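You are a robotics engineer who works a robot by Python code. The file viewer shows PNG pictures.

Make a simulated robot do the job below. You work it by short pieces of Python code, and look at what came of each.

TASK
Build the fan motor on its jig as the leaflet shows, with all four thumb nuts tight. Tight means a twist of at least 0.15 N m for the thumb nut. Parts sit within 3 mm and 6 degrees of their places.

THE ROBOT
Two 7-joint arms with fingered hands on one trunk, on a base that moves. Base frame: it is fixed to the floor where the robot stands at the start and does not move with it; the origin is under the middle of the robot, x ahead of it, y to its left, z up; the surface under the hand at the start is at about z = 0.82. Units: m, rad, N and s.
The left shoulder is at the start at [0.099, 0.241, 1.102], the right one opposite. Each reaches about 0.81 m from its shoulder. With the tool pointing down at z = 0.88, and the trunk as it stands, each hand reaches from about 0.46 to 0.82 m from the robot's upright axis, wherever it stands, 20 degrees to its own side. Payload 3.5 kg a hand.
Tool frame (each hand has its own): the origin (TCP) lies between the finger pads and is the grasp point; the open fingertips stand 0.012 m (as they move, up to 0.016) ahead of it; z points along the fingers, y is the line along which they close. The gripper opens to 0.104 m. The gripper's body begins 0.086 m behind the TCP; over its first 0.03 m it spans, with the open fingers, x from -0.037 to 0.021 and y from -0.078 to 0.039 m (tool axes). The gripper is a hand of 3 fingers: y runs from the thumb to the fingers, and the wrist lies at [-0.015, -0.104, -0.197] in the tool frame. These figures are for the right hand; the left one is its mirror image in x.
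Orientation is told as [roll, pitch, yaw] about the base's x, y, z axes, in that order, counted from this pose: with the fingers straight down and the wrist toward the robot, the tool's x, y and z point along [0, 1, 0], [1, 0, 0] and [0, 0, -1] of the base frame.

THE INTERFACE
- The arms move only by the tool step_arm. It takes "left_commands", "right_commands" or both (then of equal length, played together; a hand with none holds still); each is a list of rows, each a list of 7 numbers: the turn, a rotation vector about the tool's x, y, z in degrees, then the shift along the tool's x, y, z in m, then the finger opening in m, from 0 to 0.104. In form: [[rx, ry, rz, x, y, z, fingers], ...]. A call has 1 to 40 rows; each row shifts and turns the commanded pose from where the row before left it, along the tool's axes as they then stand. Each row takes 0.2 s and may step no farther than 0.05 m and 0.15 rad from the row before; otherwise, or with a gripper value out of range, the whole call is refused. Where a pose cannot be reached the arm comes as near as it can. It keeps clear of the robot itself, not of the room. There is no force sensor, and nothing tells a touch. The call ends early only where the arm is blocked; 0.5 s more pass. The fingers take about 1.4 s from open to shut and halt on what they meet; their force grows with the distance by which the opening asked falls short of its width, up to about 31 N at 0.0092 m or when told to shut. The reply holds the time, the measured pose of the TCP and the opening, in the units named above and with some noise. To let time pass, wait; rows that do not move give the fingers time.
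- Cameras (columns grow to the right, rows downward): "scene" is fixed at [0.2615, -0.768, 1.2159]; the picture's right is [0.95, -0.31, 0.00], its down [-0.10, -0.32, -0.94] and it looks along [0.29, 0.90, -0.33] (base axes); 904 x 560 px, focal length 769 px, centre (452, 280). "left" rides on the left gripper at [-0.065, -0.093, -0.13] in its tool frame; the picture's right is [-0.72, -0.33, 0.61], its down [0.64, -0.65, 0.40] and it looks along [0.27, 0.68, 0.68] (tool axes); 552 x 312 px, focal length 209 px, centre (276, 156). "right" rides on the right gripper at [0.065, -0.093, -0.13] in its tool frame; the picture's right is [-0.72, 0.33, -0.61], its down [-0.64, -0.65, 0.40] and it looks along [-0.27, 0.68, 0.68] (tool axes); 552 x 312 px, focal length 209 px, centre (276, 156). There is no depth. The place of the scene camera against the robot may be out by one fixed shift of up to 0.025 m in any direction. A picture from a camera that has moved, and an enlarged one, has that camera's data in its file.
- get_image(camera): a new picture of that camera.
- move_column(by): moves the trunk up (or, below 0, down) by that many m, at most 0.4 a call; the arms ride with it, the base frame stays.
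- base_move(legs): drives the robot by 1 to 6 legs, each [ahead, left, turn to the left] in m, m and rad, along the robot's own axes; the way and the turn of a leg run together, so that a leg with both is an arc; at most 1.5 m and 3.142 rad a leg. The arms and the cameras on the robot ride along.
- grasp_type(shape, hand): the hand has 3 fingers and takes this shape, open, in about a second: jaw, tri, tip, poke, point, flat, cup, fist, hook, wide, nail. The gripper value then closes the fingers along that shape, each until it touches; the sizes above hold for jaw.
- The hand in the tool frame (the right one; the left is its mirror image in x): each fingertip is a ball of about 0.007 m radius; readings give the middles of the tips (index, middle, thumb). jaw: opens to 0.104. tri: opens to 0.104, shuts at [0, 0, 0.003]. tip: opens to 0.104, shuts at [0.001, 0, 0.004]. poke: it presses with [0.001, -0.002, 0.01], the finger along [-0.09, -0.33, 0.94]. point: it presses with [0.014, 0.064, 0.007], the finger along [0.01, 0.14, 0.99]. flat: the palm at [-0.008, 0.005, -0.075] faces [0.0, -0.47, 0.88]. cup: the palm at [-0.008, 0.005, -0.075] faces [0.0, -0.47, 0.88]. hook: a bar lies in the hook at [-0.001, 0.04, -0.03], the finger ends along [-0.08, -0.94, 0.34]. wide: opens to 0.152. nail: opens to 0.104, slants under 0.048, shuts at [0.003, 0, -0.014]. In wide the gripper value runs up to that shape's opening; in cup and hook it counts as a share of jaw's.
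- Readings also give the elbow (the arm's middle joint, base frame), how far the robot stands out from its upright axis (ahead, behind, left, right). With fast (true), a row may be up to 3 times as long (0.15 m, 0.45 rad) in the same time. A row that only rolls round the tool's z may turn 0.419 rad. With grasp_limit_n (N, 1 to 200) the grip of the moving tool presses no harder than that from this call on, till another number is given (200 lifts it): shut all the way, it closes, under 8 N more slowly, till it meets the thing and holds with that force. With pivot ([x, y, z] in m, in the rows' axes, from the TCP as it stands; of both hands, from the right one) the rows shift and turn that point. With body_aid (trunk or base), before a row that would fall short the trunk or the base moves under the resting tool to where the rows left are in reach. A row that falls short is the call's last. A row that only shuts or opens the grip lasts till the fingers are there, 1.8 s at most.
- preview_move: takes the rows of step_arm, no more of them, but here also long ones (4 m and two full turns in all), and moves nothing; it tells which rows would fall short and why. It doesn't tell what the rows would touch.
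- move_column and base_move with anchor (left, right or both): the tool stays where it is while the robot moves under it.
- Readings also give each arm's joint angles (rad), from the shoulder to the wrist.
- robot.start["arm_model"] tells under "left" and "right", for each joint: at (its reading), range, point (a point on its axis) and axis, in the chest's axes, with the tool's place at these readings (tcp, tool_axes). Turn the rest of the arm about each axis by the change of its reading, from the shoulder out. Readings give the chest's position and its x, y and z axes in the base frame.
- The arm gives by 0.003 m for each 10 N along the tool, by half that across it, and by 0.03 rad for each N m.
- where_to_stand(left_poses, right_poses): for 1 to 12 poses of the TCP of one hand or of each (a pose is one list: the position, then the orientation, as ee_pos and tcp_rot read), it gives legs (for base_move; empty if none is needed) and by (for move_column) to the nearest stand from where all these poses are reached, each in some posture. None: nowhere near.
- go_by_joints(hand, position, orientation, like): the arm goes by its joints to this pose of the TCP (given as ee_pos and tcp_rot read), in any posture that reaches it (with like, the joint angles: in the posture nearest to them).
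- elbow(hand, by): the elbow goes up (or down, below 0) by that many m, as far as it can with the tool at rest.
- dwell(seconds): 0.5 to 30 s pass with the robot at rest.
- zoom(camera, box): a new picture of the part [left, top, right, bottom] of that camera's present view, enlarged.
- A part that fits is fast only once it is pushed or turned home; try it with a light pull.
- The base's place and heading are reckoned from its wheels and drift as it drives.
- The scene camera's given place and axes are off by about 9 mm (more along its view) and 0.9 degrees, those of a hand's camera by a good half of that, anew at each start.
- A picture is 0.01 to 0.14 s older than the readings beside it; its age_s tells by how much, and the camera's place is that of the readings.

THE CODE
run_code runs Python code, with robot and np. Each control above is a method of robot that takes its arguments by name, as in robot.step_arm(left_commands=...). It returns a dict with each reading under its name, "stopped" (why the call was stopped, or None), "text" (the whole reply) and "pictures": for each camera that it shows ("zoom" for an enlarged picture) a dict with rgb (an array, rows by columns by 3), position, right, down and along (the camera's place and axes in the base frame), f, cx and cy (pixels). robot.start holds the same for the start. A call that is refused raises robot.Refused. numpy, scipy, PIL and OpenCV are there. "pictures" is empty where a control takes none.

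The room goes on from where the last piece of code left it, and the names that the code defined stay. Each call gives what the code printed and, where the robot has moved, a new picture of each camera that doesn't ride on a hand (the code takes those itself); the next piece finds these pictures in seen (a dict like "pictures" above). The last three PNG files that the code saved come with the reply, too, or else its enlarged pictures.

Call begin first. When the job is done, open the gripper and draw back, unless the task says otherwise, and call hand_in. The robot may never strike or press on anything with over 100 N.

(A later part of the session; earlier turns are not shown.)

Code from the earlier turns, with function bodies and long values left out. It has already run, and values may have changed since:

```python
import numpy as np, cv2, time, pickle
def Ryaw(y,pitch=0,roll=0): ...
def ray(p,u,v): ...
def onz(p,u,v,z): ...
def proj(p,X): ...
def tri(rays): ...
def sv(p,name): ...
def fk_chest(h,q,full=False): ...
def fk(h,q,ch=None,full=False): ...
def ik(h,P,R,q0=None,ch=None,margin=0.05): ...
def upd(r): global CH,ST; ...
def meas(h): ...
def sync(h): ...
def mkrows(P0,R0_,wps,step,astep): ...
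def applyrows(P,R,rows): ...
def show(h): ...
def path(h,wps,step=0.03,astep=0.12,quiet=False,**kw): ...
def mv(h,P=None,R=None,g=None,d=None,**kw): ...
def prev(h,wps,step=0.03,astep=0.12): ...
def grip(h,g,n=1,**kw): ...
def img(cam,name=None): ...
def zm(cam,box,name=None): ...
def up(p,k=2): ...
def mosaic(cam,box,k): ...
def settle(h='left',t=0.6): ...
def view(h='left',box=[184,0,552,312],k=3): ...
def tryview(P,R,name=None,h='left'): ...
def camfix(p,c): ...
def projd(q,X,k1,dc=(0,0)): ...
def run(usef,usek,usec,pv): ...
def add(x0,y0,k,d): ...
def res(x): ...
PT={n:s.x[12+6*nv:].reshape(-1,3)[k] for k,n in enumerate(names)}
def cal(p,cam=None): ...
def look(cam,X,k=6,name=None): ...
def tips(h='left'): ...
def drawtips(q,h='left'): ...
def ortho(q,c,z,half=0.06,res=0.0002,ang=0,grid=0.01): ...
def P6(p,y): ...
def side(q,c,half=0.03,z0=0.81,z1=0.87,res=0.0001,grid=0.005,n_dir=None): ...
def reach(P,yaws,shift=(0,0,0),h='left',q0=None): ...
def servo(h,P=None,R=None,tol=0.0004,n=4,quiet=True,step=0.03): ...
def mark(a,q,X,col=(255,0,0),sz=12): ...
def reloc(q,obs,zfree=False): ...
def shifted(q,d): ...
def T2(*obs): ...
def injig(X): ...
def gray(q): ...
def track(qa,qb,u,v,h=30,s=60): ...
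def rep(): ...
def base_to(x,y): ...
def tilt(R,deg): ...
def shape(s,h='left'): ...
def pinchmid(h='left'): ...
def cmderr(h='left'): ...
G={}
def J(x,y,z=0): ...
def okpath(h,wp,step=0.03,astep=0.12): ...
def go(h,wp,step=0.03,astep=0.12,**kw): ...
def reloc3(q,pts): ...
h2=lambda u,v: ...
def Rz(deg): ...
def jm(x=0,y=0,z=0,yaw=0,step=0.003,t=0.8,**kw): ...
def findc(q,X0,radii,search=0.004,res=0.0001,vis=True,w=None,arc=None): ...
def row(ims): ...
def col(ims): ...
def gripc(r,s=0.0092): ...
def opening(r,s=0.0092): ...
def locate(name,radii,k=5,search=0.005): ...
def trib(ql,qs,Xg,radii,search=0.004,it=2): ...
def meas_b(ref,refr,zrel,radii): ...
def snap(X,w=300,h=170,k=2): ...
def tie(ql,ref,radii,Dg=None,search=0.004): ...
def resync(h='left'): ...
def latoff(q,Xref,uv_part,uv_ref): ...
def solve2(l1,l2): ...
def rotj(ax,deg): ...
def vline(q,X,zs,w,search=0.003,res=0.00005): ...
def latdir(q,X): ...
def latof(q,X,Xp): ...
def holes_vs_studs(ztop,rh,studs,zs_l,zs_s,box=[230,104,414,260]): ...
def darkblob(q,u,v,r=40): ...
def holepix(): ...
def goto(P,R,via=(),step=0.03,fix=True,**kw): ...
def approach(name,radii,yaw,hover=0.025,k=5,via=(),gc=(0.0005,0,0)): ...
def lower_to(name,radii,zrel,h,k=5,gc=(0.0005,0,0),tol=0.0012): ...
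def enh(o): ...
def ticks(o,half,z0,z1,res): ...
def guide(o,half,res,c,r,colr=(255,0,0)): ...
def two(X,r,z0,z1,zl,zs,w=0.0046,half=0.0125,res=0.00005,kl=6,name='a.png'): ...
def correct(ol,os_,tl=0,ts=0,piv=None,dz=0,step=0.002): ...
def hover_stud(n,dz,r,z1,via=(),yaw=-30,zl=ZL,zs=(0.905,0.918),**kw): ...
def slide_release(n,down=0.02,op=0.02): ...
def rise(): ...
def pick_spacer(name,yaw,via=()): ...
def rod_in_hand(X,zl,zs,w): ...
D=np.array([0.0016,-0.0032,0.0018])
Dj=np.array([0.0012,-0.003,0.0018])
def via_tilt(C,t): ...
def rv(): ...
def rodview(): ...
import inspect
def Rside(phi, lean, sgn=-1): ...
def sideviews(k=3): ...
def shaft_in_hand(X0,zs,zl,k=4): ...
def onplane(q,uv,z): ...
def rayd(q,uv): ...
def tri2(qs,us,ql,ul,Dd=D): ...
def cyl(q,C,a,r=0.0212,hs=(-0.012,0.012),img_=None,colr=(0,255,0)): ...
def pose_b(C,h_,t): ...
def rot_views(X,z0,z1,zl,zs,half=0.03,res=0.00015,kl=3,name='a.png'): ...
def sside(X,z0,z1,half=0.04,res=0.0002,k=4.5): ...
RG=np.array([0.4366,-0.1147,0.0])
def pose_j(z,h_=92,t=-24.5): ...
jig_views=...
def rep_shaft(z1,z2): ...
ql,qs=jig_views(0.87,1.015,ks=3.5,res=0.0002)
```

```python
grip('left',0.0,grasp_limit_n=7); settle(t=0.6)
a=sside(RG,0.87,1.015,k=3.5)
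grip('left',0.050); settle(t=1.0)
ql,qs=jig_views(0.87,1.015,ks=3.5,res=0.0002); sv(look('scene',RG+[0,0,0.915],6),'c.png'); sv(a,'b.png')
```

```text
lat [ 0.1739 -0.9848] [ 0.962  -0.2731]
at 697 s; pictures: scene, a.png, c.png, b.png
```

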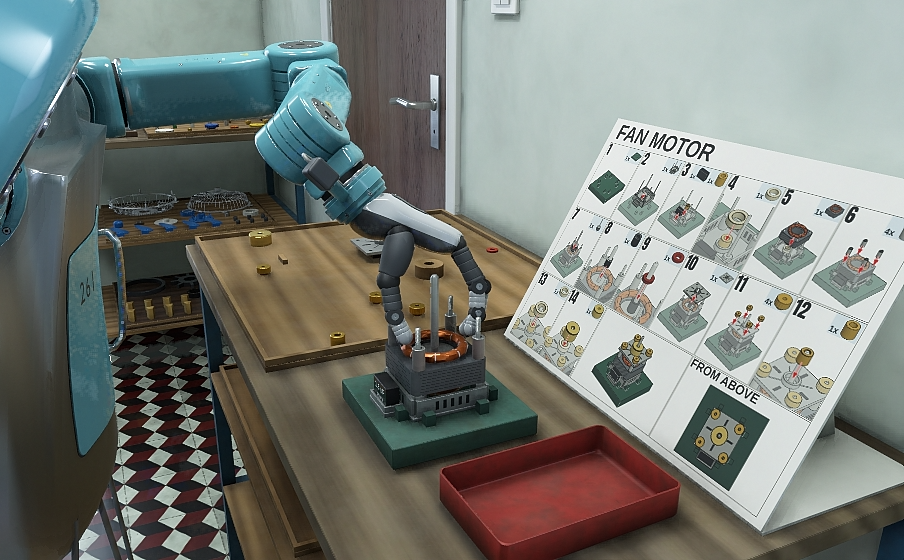

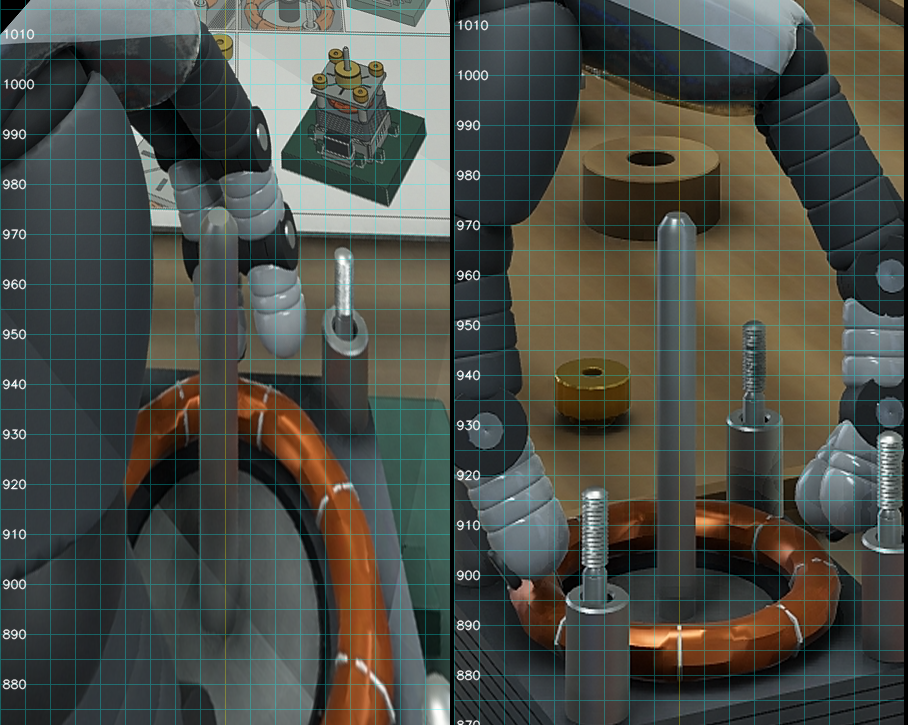

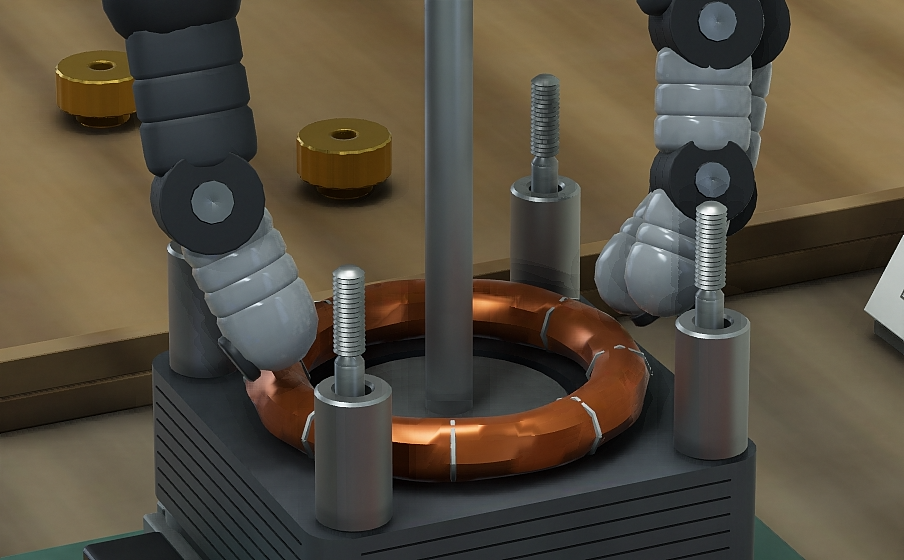

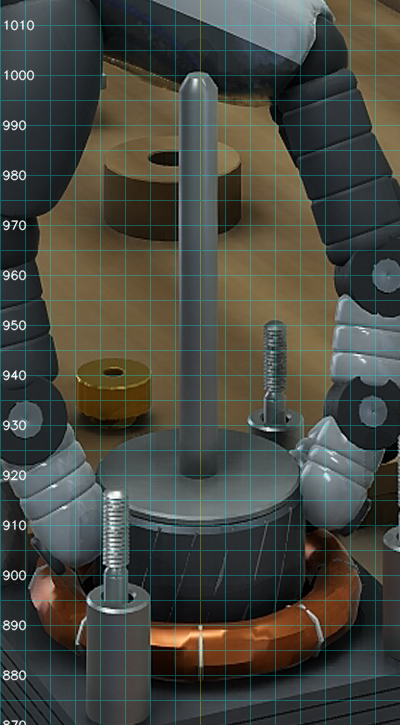

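```python
mv('left',d=[0,0,0.02],step=0.005,quiet=True); mv('left',d=[0,0,0.085],step=0.012,quiet=True)
go('left',[([0.45,-0.09,1.03],-30)],quiet=True); settle()
sv(look('scene',RG+[0,0,0.92],5),'b.png'); ql=look('left',RG+Dj+[0,0,0.9],3); sv(up(ql,2),'c.png')
for nm in ('blk','red','b2','f2','cap','nA','nB','nC','nD'):
    print(nm,PT[nm],reach(PT[nm]+D,range(-130,70,15)))
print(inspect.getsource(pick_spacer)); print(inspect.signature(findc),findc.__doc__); 
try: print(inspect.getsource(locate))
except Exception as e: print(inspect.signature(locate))
```

```text
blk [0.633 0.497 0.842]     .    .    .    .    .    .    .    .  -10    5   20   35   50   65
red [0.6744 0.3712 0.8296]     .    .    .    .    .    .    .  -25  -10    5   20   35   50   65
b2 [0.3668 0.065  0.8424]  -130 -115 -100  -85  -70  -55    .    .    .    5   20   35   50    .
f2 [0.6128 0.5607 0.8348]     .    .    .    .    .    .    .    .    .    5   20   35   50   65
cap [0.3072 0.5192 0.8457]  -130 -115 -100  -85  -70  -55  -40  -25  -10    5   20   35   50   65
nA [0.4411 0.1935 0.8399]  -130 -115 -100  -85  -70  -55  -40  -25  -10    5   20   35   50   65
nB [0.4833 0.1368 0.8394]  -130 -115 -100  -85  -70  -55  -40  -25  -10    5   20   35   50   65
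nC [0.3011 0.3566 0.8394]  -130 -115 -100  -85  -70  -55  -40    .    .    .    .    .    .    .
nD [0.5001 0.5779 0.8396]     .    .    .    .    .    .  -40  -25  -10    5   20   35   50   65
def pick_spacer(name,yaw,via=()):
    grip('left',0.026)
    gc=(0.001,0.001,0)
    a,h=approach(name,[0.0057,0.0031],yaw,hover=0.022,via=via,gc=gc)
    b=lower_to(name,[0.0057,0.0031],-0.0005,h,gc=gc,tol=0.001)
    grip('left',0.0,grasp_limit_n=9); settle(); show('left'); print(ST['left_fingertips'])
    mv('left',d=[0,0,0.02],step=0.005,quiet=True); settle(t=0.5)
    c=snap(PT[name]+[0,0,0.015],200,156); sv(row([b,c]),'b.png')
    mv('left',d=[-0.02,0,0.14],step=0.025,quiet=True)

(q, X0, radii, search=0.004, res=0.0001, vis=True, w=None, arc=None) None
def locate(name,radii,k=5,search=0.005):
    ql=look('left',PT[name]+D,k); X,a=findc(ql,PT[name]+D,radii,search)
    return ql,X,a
at 702 s; pictures: scene, b.png, c.png
```

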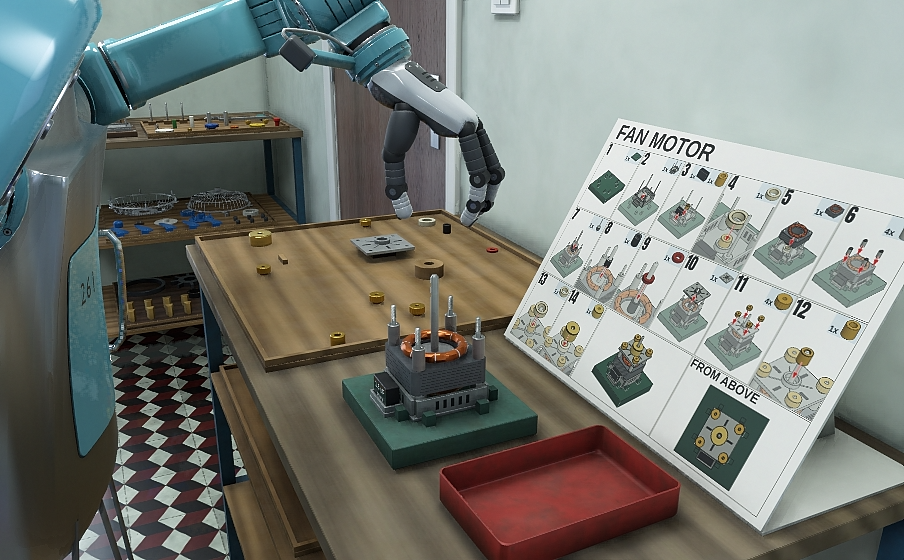

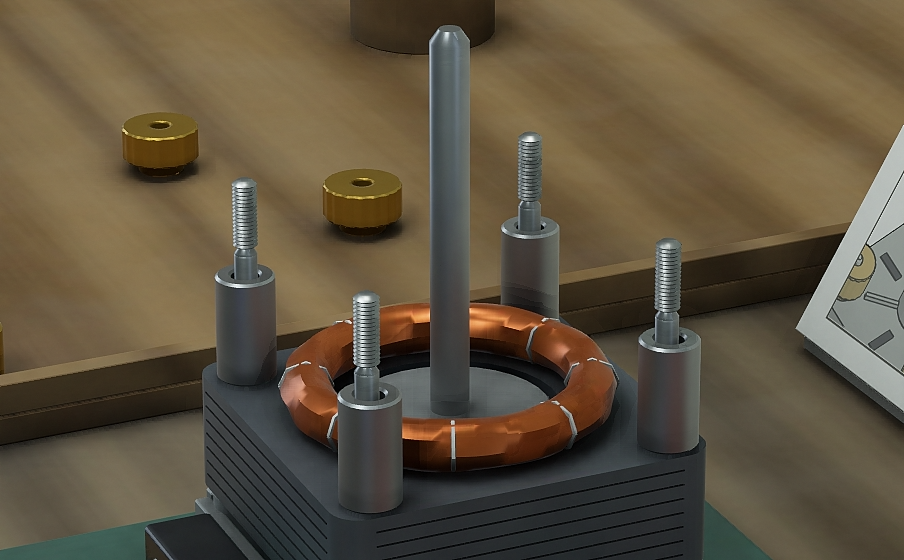

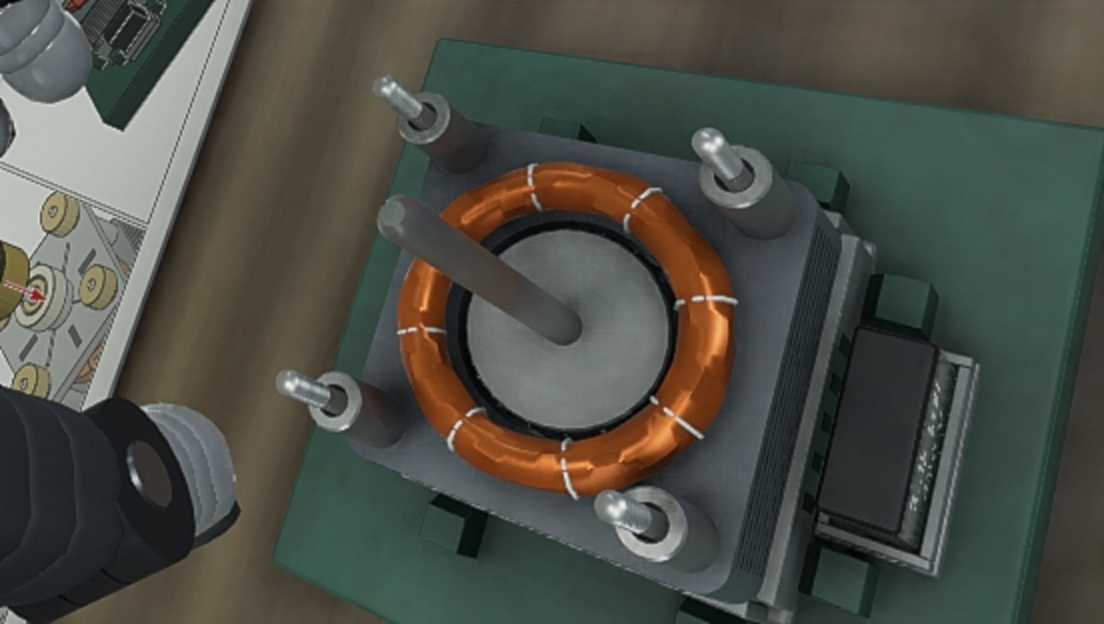

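```python
grip('left',0.03)
gc=(0.0005,0.0,0)
a,h=approach('blk',[0.0075,0.0045],30,hover=0.025,via=[([0.50,0.10,1.02],-10),([0.58,0.35,0.97],20)],gc=gc)
sv(a,'a.png'); print(h,ST['left_fingertips'])
```

```text
l p [0.6373 0.4929 0.9085] rpy [ 0.5 -0.3 29.7] w 0.0315 err mm [ 2.5 -0.4 -0.3] deg [ 0.57 -0.07 -0.26] t 709.2
l p [0.6348 0.4935 0.8678] rpy [ 0.5 -0.3 29.7] w 0.0315 err mm [-0.4  1.3  2.3] deg [ 0.57 -0.07 -0.26] t 712.0
part-grip mm [  0.8  -0.2 -24. ] D [ 2.4 -3.2  1.8]
0.02403804875646054 [[-0.0085, 0.022, 0.0041], [0.0085, 0.0211, 0.0041], [0.0006, -0.0232, 0.0024]]
at 712 s; pictures: scene, a.png
```

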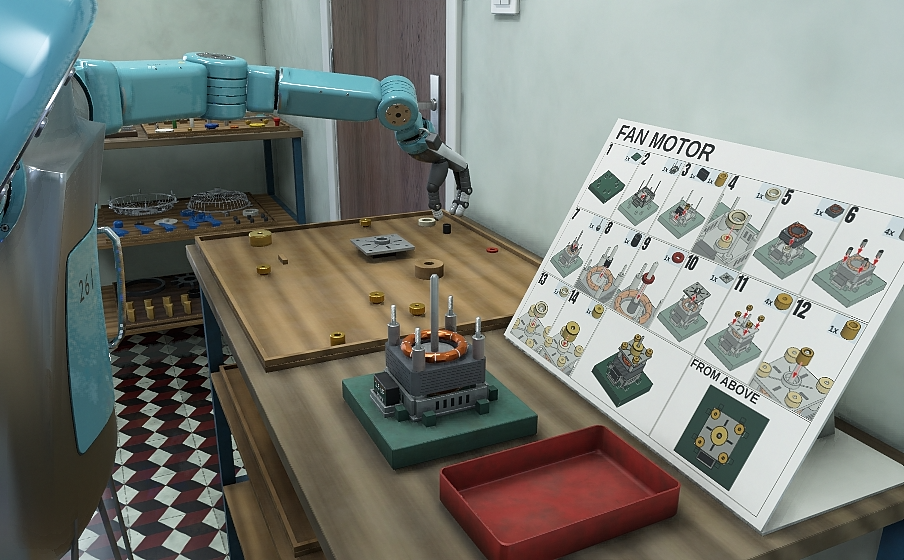

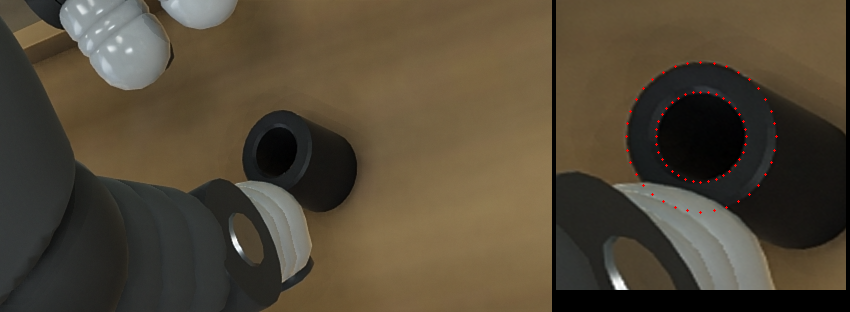

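```python
b=lower_to('blk',[0.0075,0.0045],-0.001,h,gc=gc,tol=0.001)
grip('left',0.0,grasp_limit_n=8); settle(); show('left'); print(ST['left_fingertips'])
mv('left',d=[0,0,0.02],step=0.005,quiet=True); settle(t=0.5)
c=snap(PT['blk']+[0,0,0.015],200,156); sv(row([b,c]),'b.png'); print(ST['left_fingertips'])
sv(look('left',meas('left')[0]+[0,0,-0.005],5),'a.png')
```

```text
at grip: part-grip mm [-1.6  0.8  1.3] D [ 2.3 -2.8  1.8]
l p [0.6343 0.4937 0.8425] rpy [ 0.5 -0.3 29.7] w 0.0063 err mm [-0.5  1.   2. ] deg [ 0.57 -0.07 -0.26] t 717.6
[[-0.009, 0.0083, 0.0037], [0.0082, 0.0098, 0.0036], [-0.0001, -0.0128, 0.0041]]
[[-0.009, 0.0083, 0.0037], [0.0082, 0.0098, 0.0036], [0.0003, -0.012, 0.0021]]
at 719 s; pictures: scene, b.png, a.png
```

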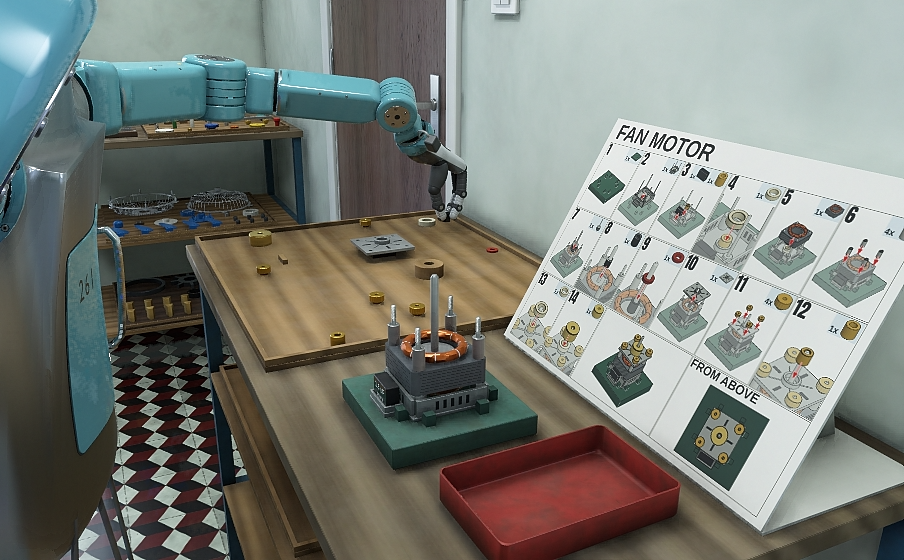

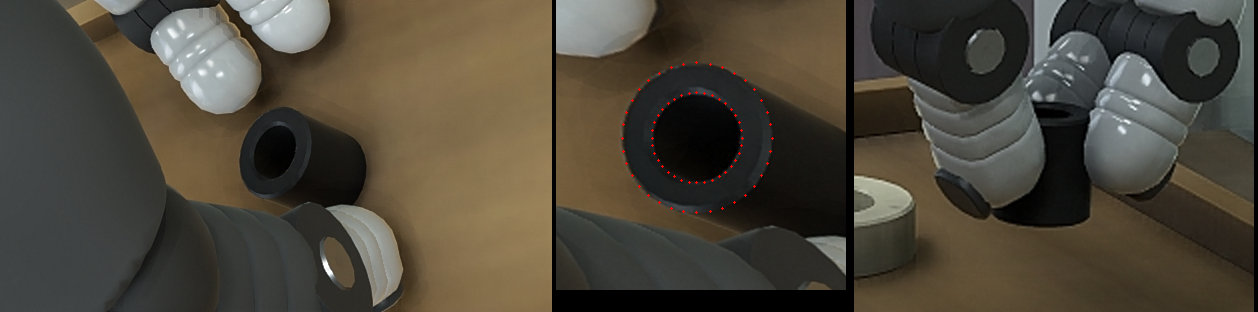

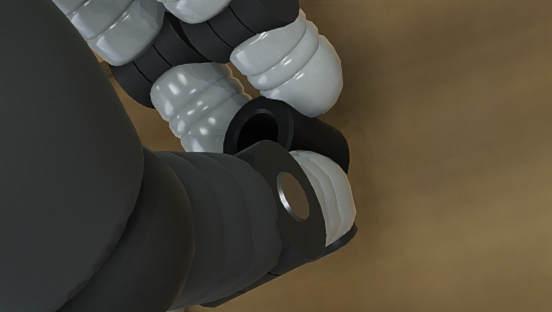

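```python
SH=np.array([0.4363,-0.1147,0.972])
mv('left',d=[-0.02,-0.02,0.08],step=0.02,quiet=True)
goto(SH+Dj+[0,0,0.04],-30,via=[([0.55,0.25,1.02],10),([0.47,0.0,1.03],-20)],step=0.025,fix=False)
goto(SH+Dj+[0,0,0.019],-30,step=0.008); print(ST['left_fingertips'])
two(SH,0.0075,0.96,0.995,(0.925,0.945),(0.945,0.965),w=0.0078)
```

```text
l p [ 0.4385 -0.1187  1.0101] rpy [  0.2   0.1 -30.1] w 0.0056 err mm [ 1.  -1.  -3.7] deg [ 0.23 -0.07 -0.14] t 726.9
l p [ 0.4377 -0.12    0.994 ] rpy [  0.3   0.1 -30.1] w 0.0067 err mm [-0.5 -1.1 -0.8] deg [ 0.28 -0.09 -0.08] t 729.6
[[-0.0084, 0.007, 0.0039], [0.0076, 0.011, 0.0031], [-0.0004, -0.0117, 0.0031]]
l rod at 0.48; s rod at -0.12; axis at px 250.0 and 754.0000000000001  mm/px 0.05
at 730 s; pictures: scene, a.png
```

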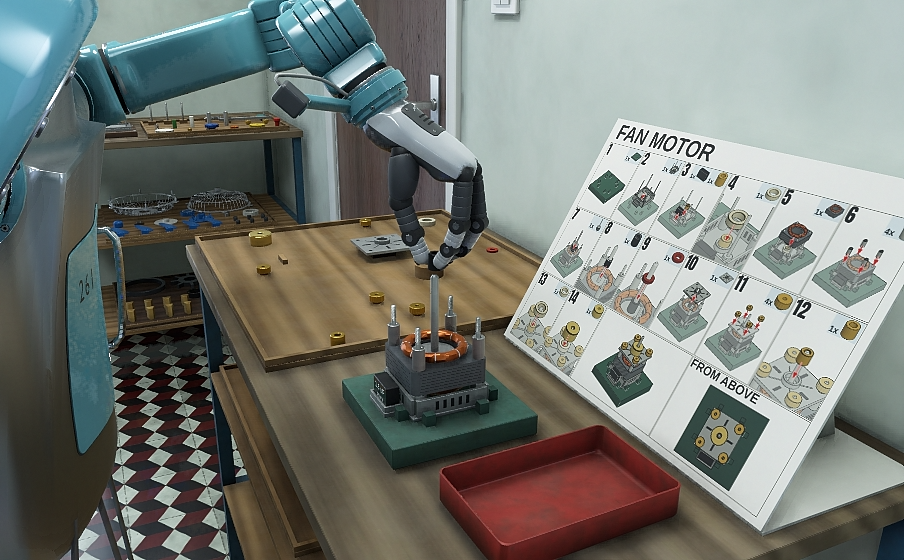

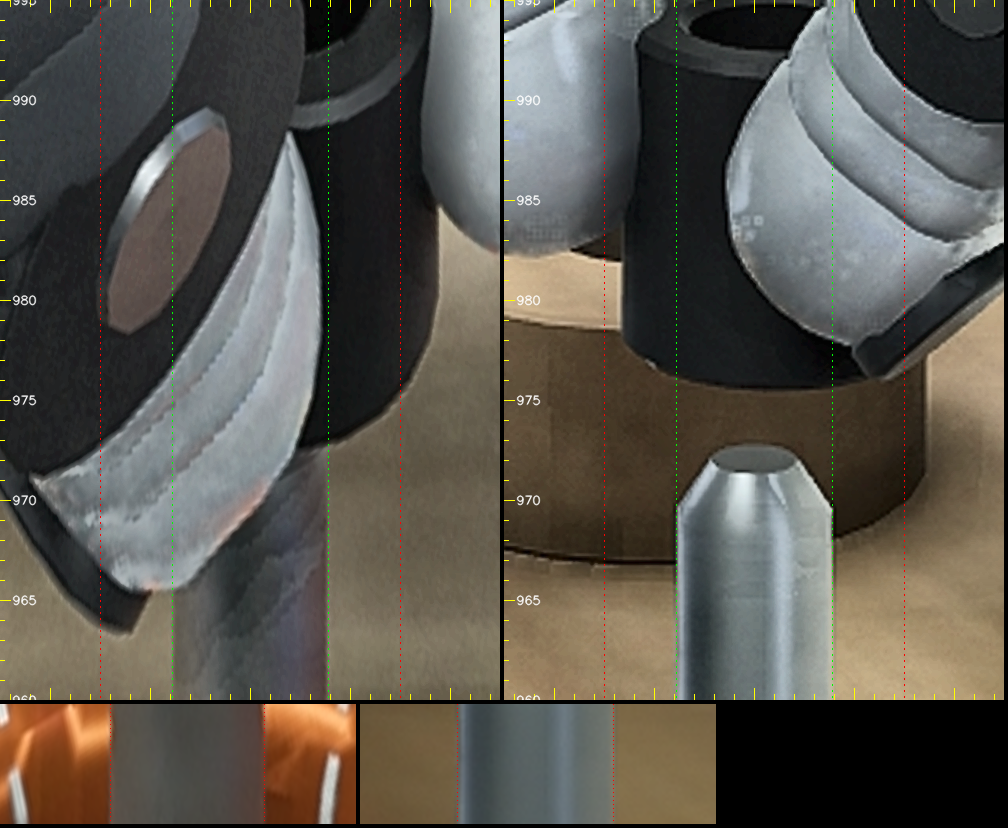

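```python
correct(1.8,0.9,0,2.5,piv=0.014,dz=-3.5)
two(SH,0.0075,0.955,0.99,(0.92,0.94),(0.94,0.96),w=0.0078)
```

```text
move mm [-1.09  1.69 -3.52] tilt [2.7 0.3]
l p [ 0.4361 -0.116   0.9913] rpy [  1.7  -2.  -30.2] w 0.0067 err mm [-1.   1.2  0. ] deg [ 0.15  0.11 -0.16] t 730.4
l rod at -0.88; s rod at -0.12; axis at px 250.0 and 754.0000000000001  mm/px 0.05
at 731 s; pictures: scene, a.png
```

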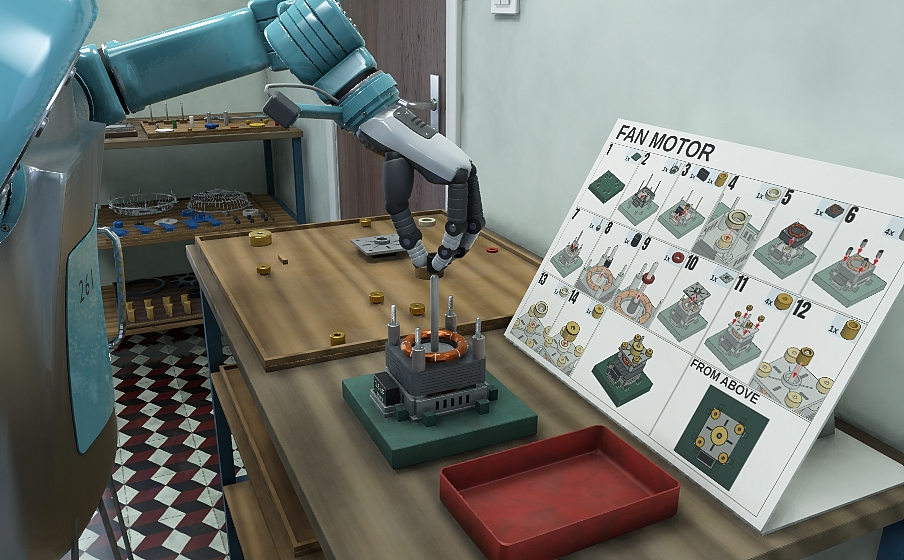

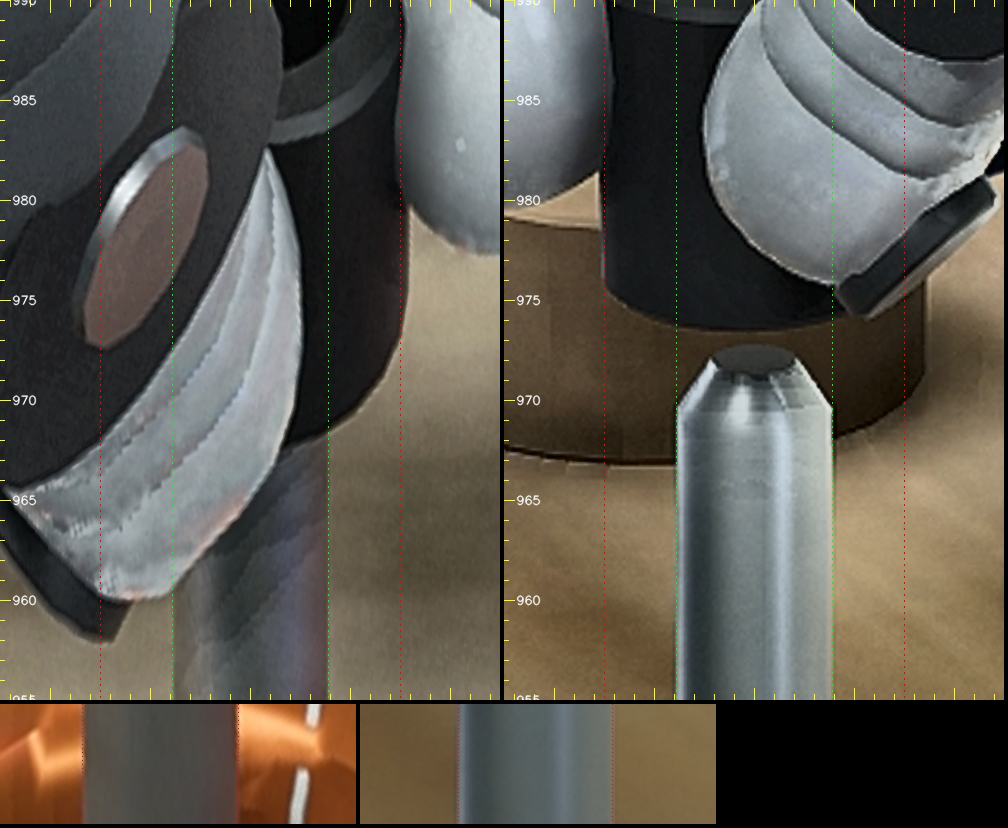

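```python
mv('left',d=[0,0,-0.012],step=0.002); settle(); ims=[snap(SH-[0,0,0.005],260,240)]
mv('left',d=[0,0,-0.018],step=0.003); settle(); ims.append(snap(SH-[0,0,0.015],260,240))
sv(row(ims),'c.png'); print(ST['left_fingertips'])
```

```text
l p [ 0.4358 -0.1168  0.9767] rpy [  1.7  -2.1 -30.1] w 0.0062 err mm [-1.3  0.4 -2.6] deg [ 0.14 -0.02 -0.1 ] t 732.7
l p [ 0.4363 -0.1169  0.9595] rpy [  1.7  -2.1 -30.1] w 0.0063 err mm [-0.8  0.3 -1.8] deg [ 0.14 -0.02 -0.1 ] t 735.0
[[-0.0084, 0.0081, 0.0043], [0.0096, 0.01, 0.0041], [0.0003, -0.0124, 0.0026]]
at 736 s; pictures: scene, c.png
```

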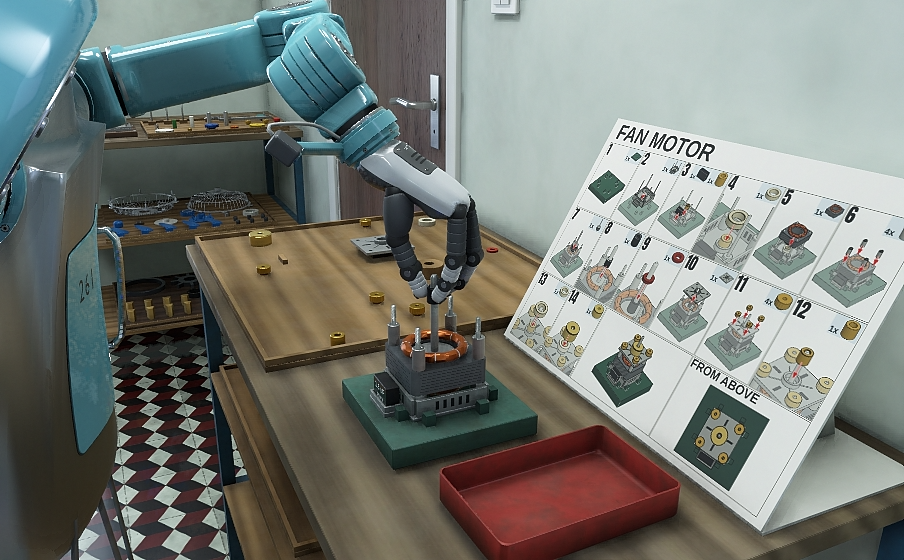

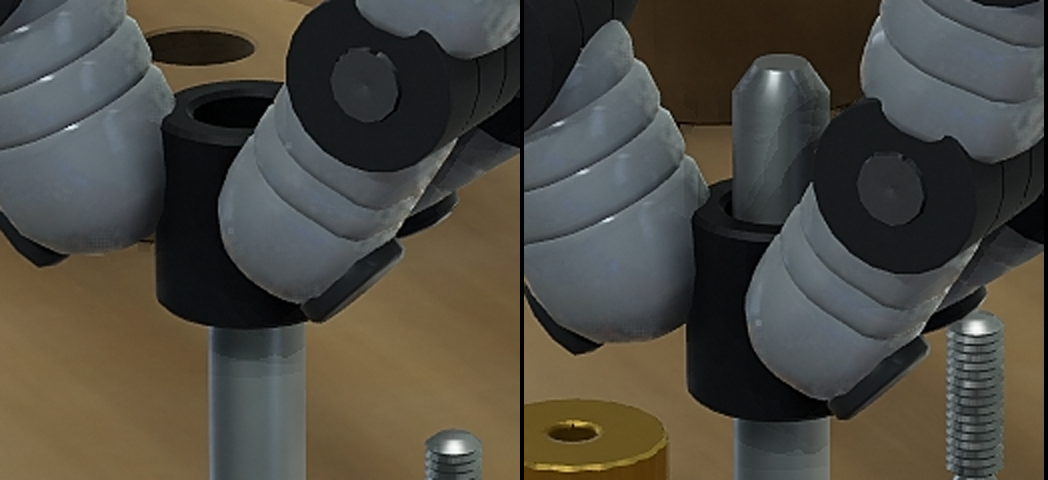

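```python
mv('left',d=[0,0,-0.028],step=0.004); settle(t=0.5); ims=[snap(SH-[0,0,0.055],300,300)]
grip('left',0.026); settle(); ims.append(snap(SH-[0,0,0.055],300,300))
mv('left',d=[0,0,0.085],step=0.01,quiet=True); settle(t=0.5)
sv(row(ims),'c.png'); sv(sside(RG,0.88,0.98,0.03,0.00015,5),'a.png')
```

```text
l p [ 0.4365 -0.1157  0.9318] rpy [  1.7  -2.1 -30.2] w 0.0063 err mm [-0.6  1.5 -1.5] deg [ 0.17  0.03 -0.16] t 737.2
at 743 s; pictures: scene, c.png, a.png
```

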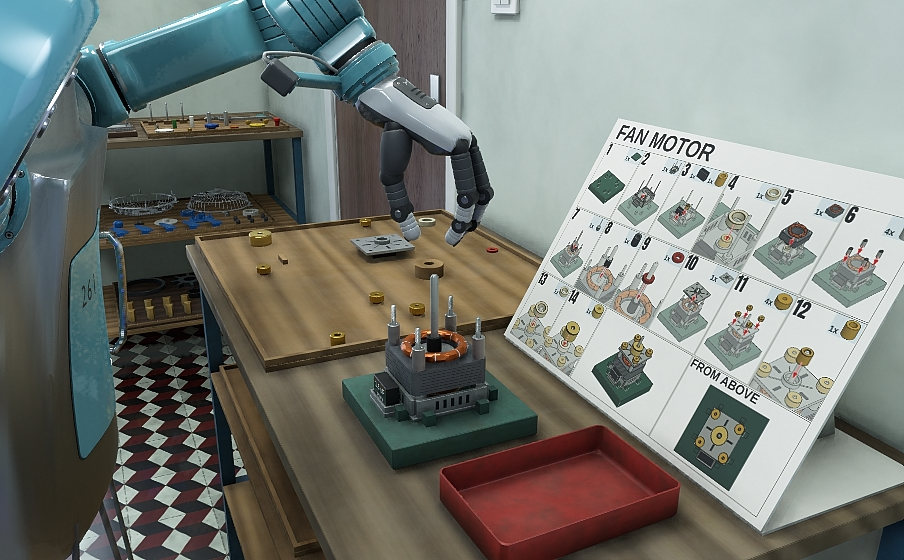

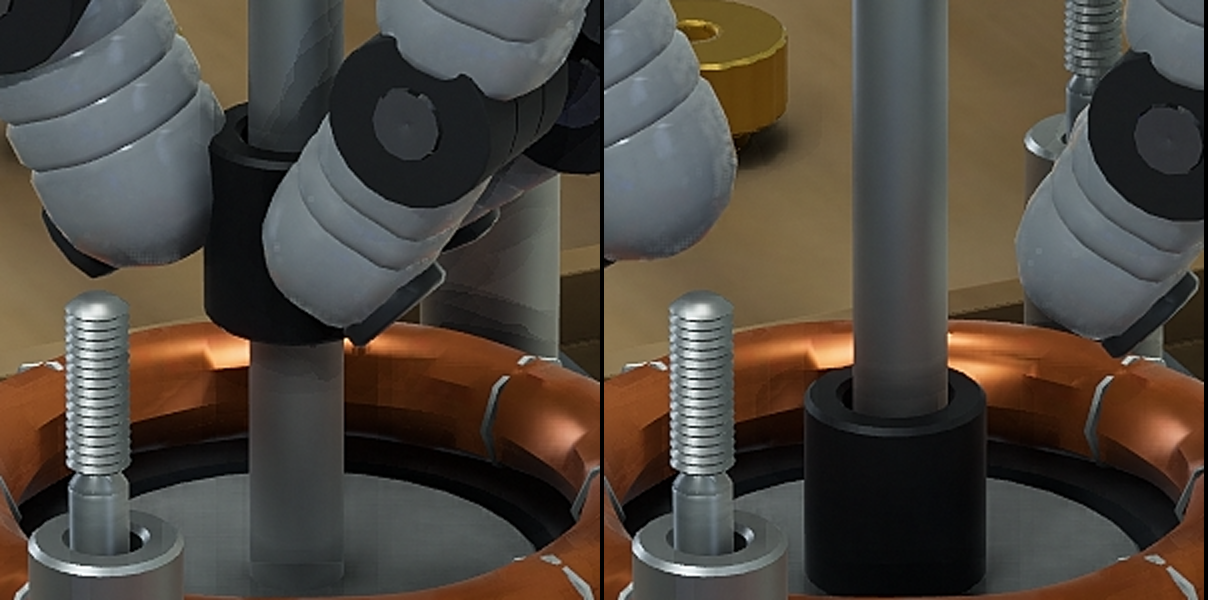

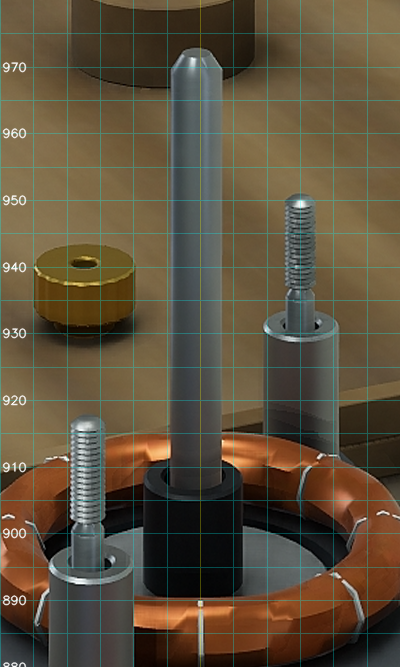

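```python
go('left',[([0.50,0.10,1.02],-10),([0.62,0.33,0.95],25)],quiet=True)
shape('nail'); grip('left',0.03); settle(); print(ST['left_fingertips'],ST['left_grip_width'])
goto(PT['red']+D+[0,0,0.03],30,step=0.02)
ql,X,a=locate('red',[0.010,0.0045],4); print(X-PT['red'])
sv(row([drawtips(ql),a]),'a.png')
qs=look('scene',PT['red']+[0,0,0.025],6)
def tipcirc(qs,Dd=D):
    o=np.ascontiguousarray(qs['rgb']).astype(np.uint8).copy()
    for X in tips()-Dd:
        u,v=proj(qs,X); r=0.007*qs['f']/((X-qs['position'])@qs['along']); cv2.circle(o,(int(u),int(v)),int(r),(255,0,0),1)
    u,v=proj(qs,meas('left')[0]-Dd); cv2.drawMarker(o,(int(u),int(v)),(255,255,0),cv2.MARKER_CROSS,10,1)
    return o
sv(tipcirc(qs),'b.png')
```

```text
[[-0.0024, 0.0221, -0.0136], [0.0088, -0.004, -0.0484], [-0.0023, -0.0235, -0.0147]] 0.0302
l p [0.678  0.3671 0.862 ] rpy [ 0.2 -0.5 29.6] w 0.0303 err mm [ 4.2 -4.8  4. ] deg [ 0.46 -0.33 -0.43] t 753.3
[ 0.0032 -0.0034  0.0018]
at 753 s; pictures: scene, a.png, b.png
```

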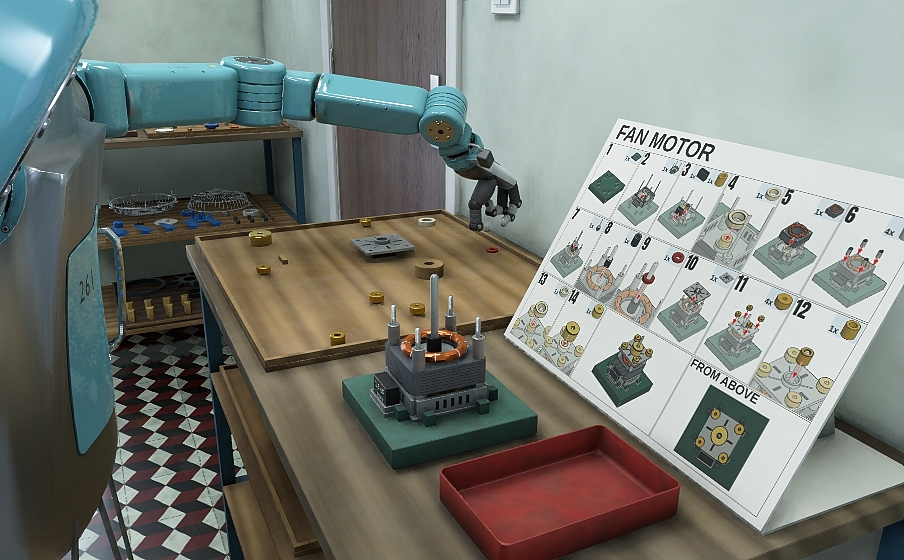

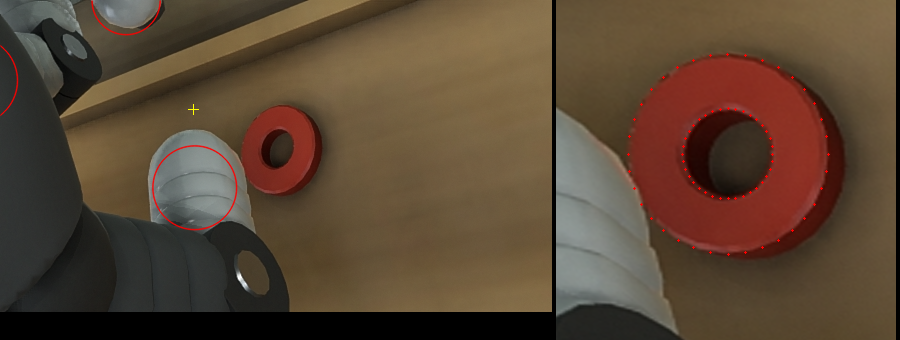

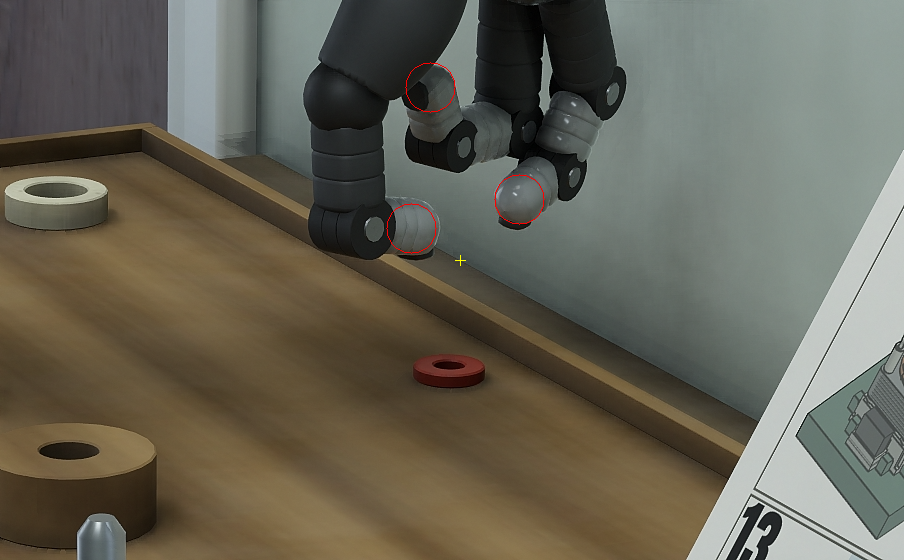

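```python
def nailmid():
    P,R=meas('left'); t=np.array(ST['left_fingertips']); return P+R@((t[0]+t[2])/2)
dd=X-nailmid(); print(dd*1000)
mv('left',d=[dd[0],dd[1],0],quiet=True,step=0.004); mv('left',d=[0,0,0.829-meas('left')[0][2]],step=0.008); settle()
ql,X,a=locate('red',[0.010,0.0045],4); print('washer-mid mm',(X-nailmid())*1000,ST['left_fingertips'])
sv(row([drawtips(ql),a]),'a.png'); qs=look('scene',PT['red']+[0,0,0.01],6); sv(up(dict(rgb=tipcirc(qs)[130:400,230:680]),2),'b.png')
```

```text
[ -0.8829   3.2141 -44.7417]
l p [0.6765 0.3711 0.8293] rpy [ 0.2 -0.5 29.6] w 0.0303 err mm [ 3.6 -4.   3.8] deg [ 0.46 -0.33 -0.43] t 755.2
washer-mid mm [ -0.9829  -1.8859 -12.1417] [[-0.0024, 0.0221, -0.0136], [0.0088, -0.004, -0.0484], [-0.0023, -0.0235, -0.0147]]
at 756 s; pictures: scene, a.png, b.png
```

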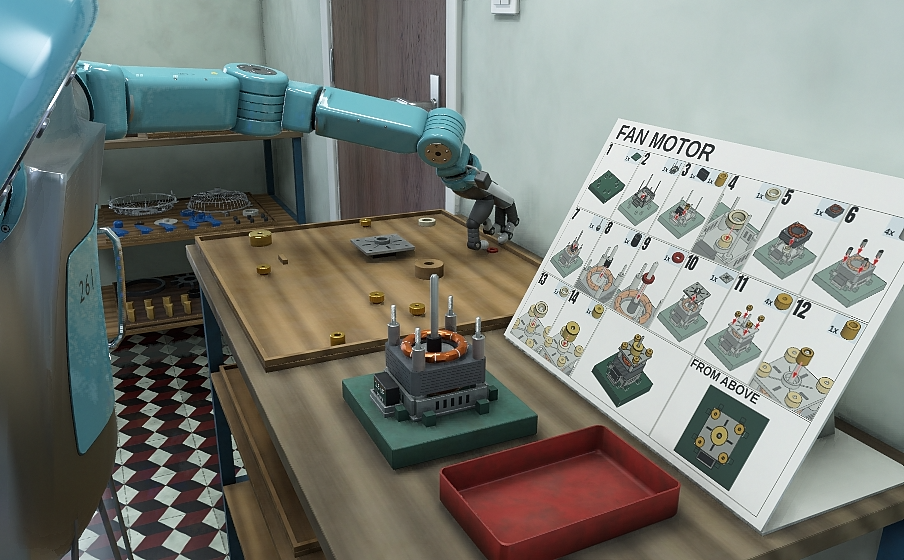

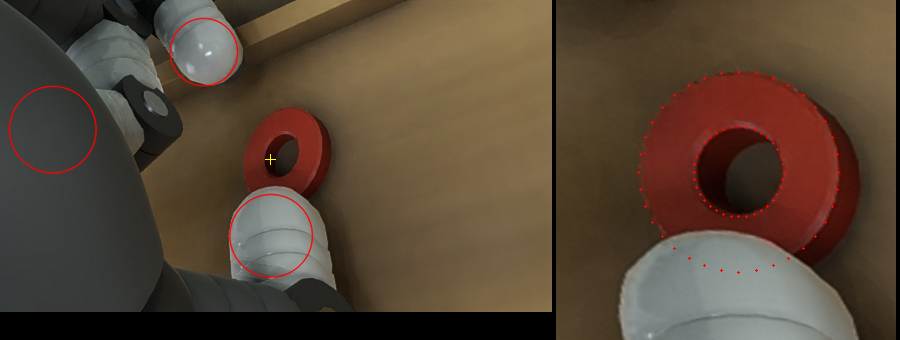

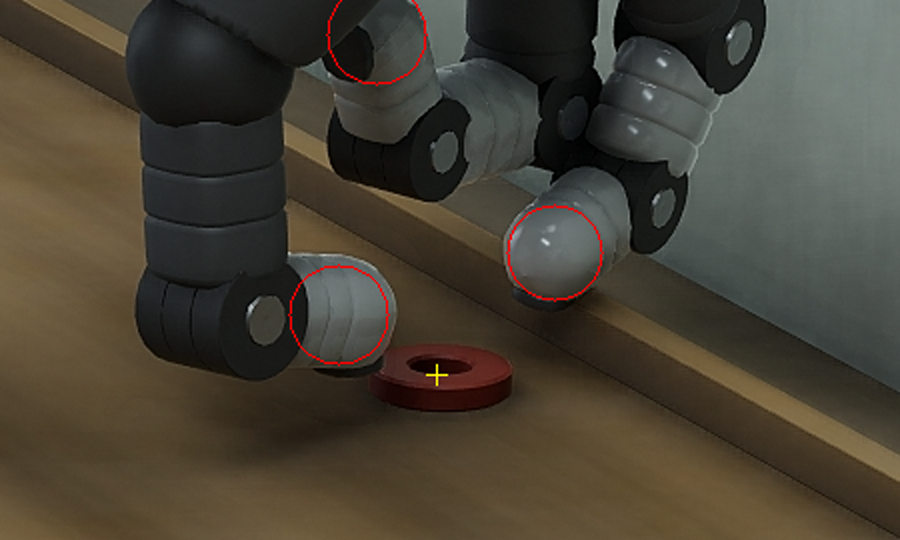

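```python
mv('left',d=[-0.0008,-0.0015,-0.003],step=0.002); settle(t=0.5); print(ST['left_fingertips'])
mv('left',d=[0,0,-0.003],step=0.0015); settle(t=0.5); print(ST['left_fingertips'])
ql,X,a=locate('red',[0.010,0.0045],4); print('washer-mid mm',(X-nailmid())*1000)
sv(row([drawtips(ql),a]),'a.png'); qs=look('scene',PT['red']+[0,0,0.01],6); sv(up(dict(rgb=tipcirc(qs)[130:400,230:680]),2),'b.png')
```

```text
l p [0.674  0.371  0.8291] rpy [ 0.2 -0.6 29.6] w 0.0306 err mm [ 1.9 -2.6  6.6] deg [ 0.46 -0.46 -0.38] t 756.5
[[-0.0026, 0.0227, -0.014], [0.0088, -0.004, -0.0484], [-0.0023, -0.0235, -0.0147]]
l p [0.6745 0.3713 0.829 ] rpy [ 0.1 -0.5 29.6] w 0.0298 err mm [ 2.4 -2.3  9.5] deg [ 0.31 -0.42 -0.38] t 757.7
[[-0.0021, 0.0223, -0.0147], [0.0088, -0.004, -0.0484], [-0.0023, -0.0235, -0.0147]]
washer-mid mm [  2.0547  -0.5325 -12.3057]
at 758 s; pictures: scene, a.png, b.png
```

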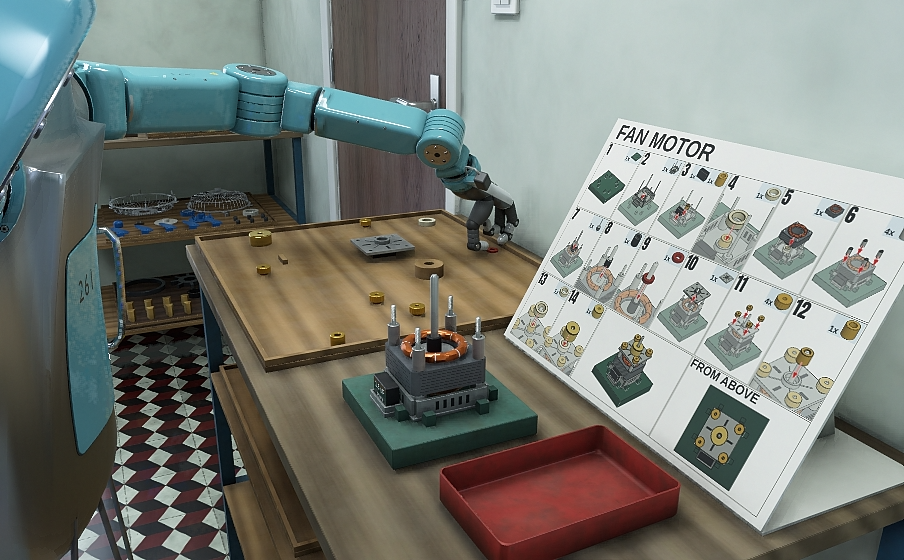

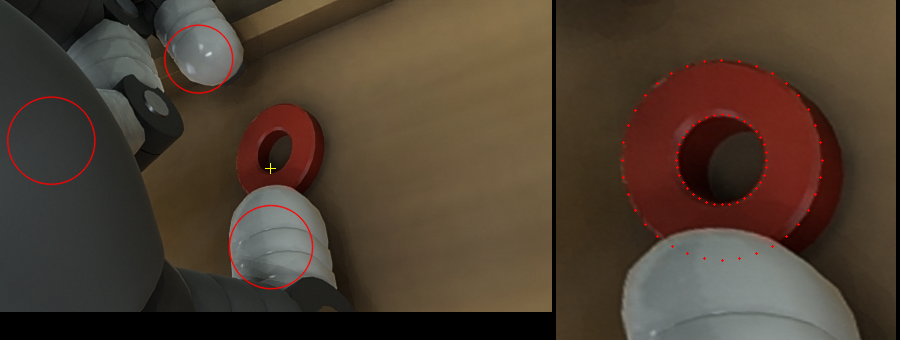

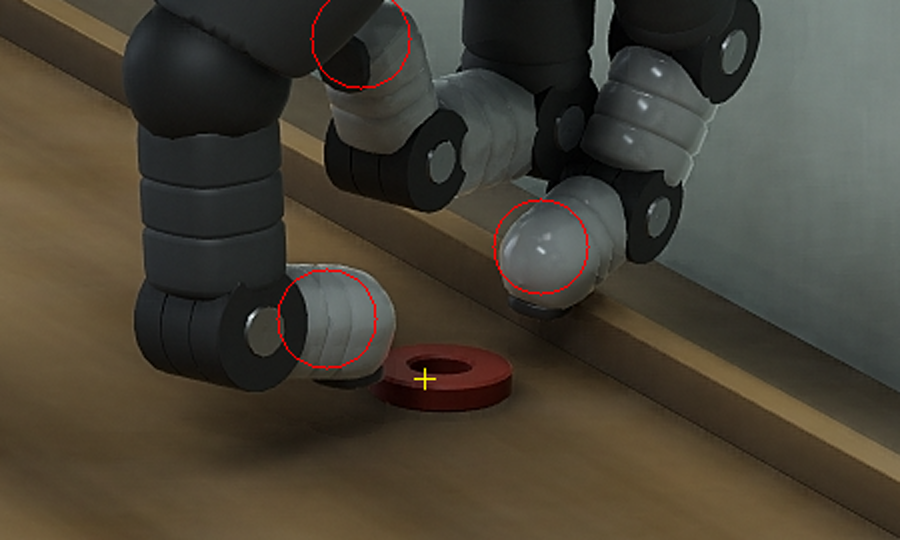

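```python
print(ST['text'][:900]); print(ST['left_joint angles'])
print(robot.preview_move(left_commands=[[0,0,0,0,0,0.005,0.03]])['text'][:500])
ql=look('left',PT['red']+D+[0.02,0.01,0.01],3); sv(up(ql,2),'a.png')
```

```text
clock: 758.2
left_ee_pos: [0.6745, 0.3712, 0.829]
left_tcp_rot: [-0.002, -0.01, 0.52]
left_grip_width: 0.0298
left_shape: nail
left_fingertips: [[-0.0021, 0.0223, -0.0147], [0.0088, -0.004, -0.0484], [-0.0023, -0.0235, -0.0147]]
left_joint angles: [1.709, 0.717, -1.724, 1.065, 1.028, -0.984, 1.107]
left_elbow: [0.3088, 0.3959, 1.0809]
right_ee_pos: [0.4483, -0.3833, 1.2486]
right_tcp_rot: [0.004, -0.348, -0.173]
right_grip_width: 0.1036
right_shape: jaw
right_fingertips: [[0.0064, 0.0579, 0.0034], [-0.0101, 0.0587, 0.0037], [-0.001, -0.0588, 0.0019]]
right_joint angles: [2.512, 1.19, -1.314, 1.916, -1.768, 1.703, -2.342]
right_elbow: [0.1653, -0.5319, 1.2019]
trunk travel left (down, up): [-0.203, 0.551]
robot x, y, heading: [-0.0323, -0.0194, 0.005]
stands out: [0.768, 0.24, 0.481, 0.579]
chest position: [0.0447, -0.021, 1.1101]
chest axes: [[0.9762, 0.0003, -0.2168], [-0.0003, 1.0, 0.0
[1.709, 0.717, -1.724, 1.065, 1.028, -0.984, 1.107]
every row is in reach
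left fingertips at the last pose, as now bent (base frame): [[0.694, 0.379, 0.832], [0.666, 0.375, 0.866], [0.655, 0.356, 0.833]]
at 758 s; pictures: scene, a.png
```

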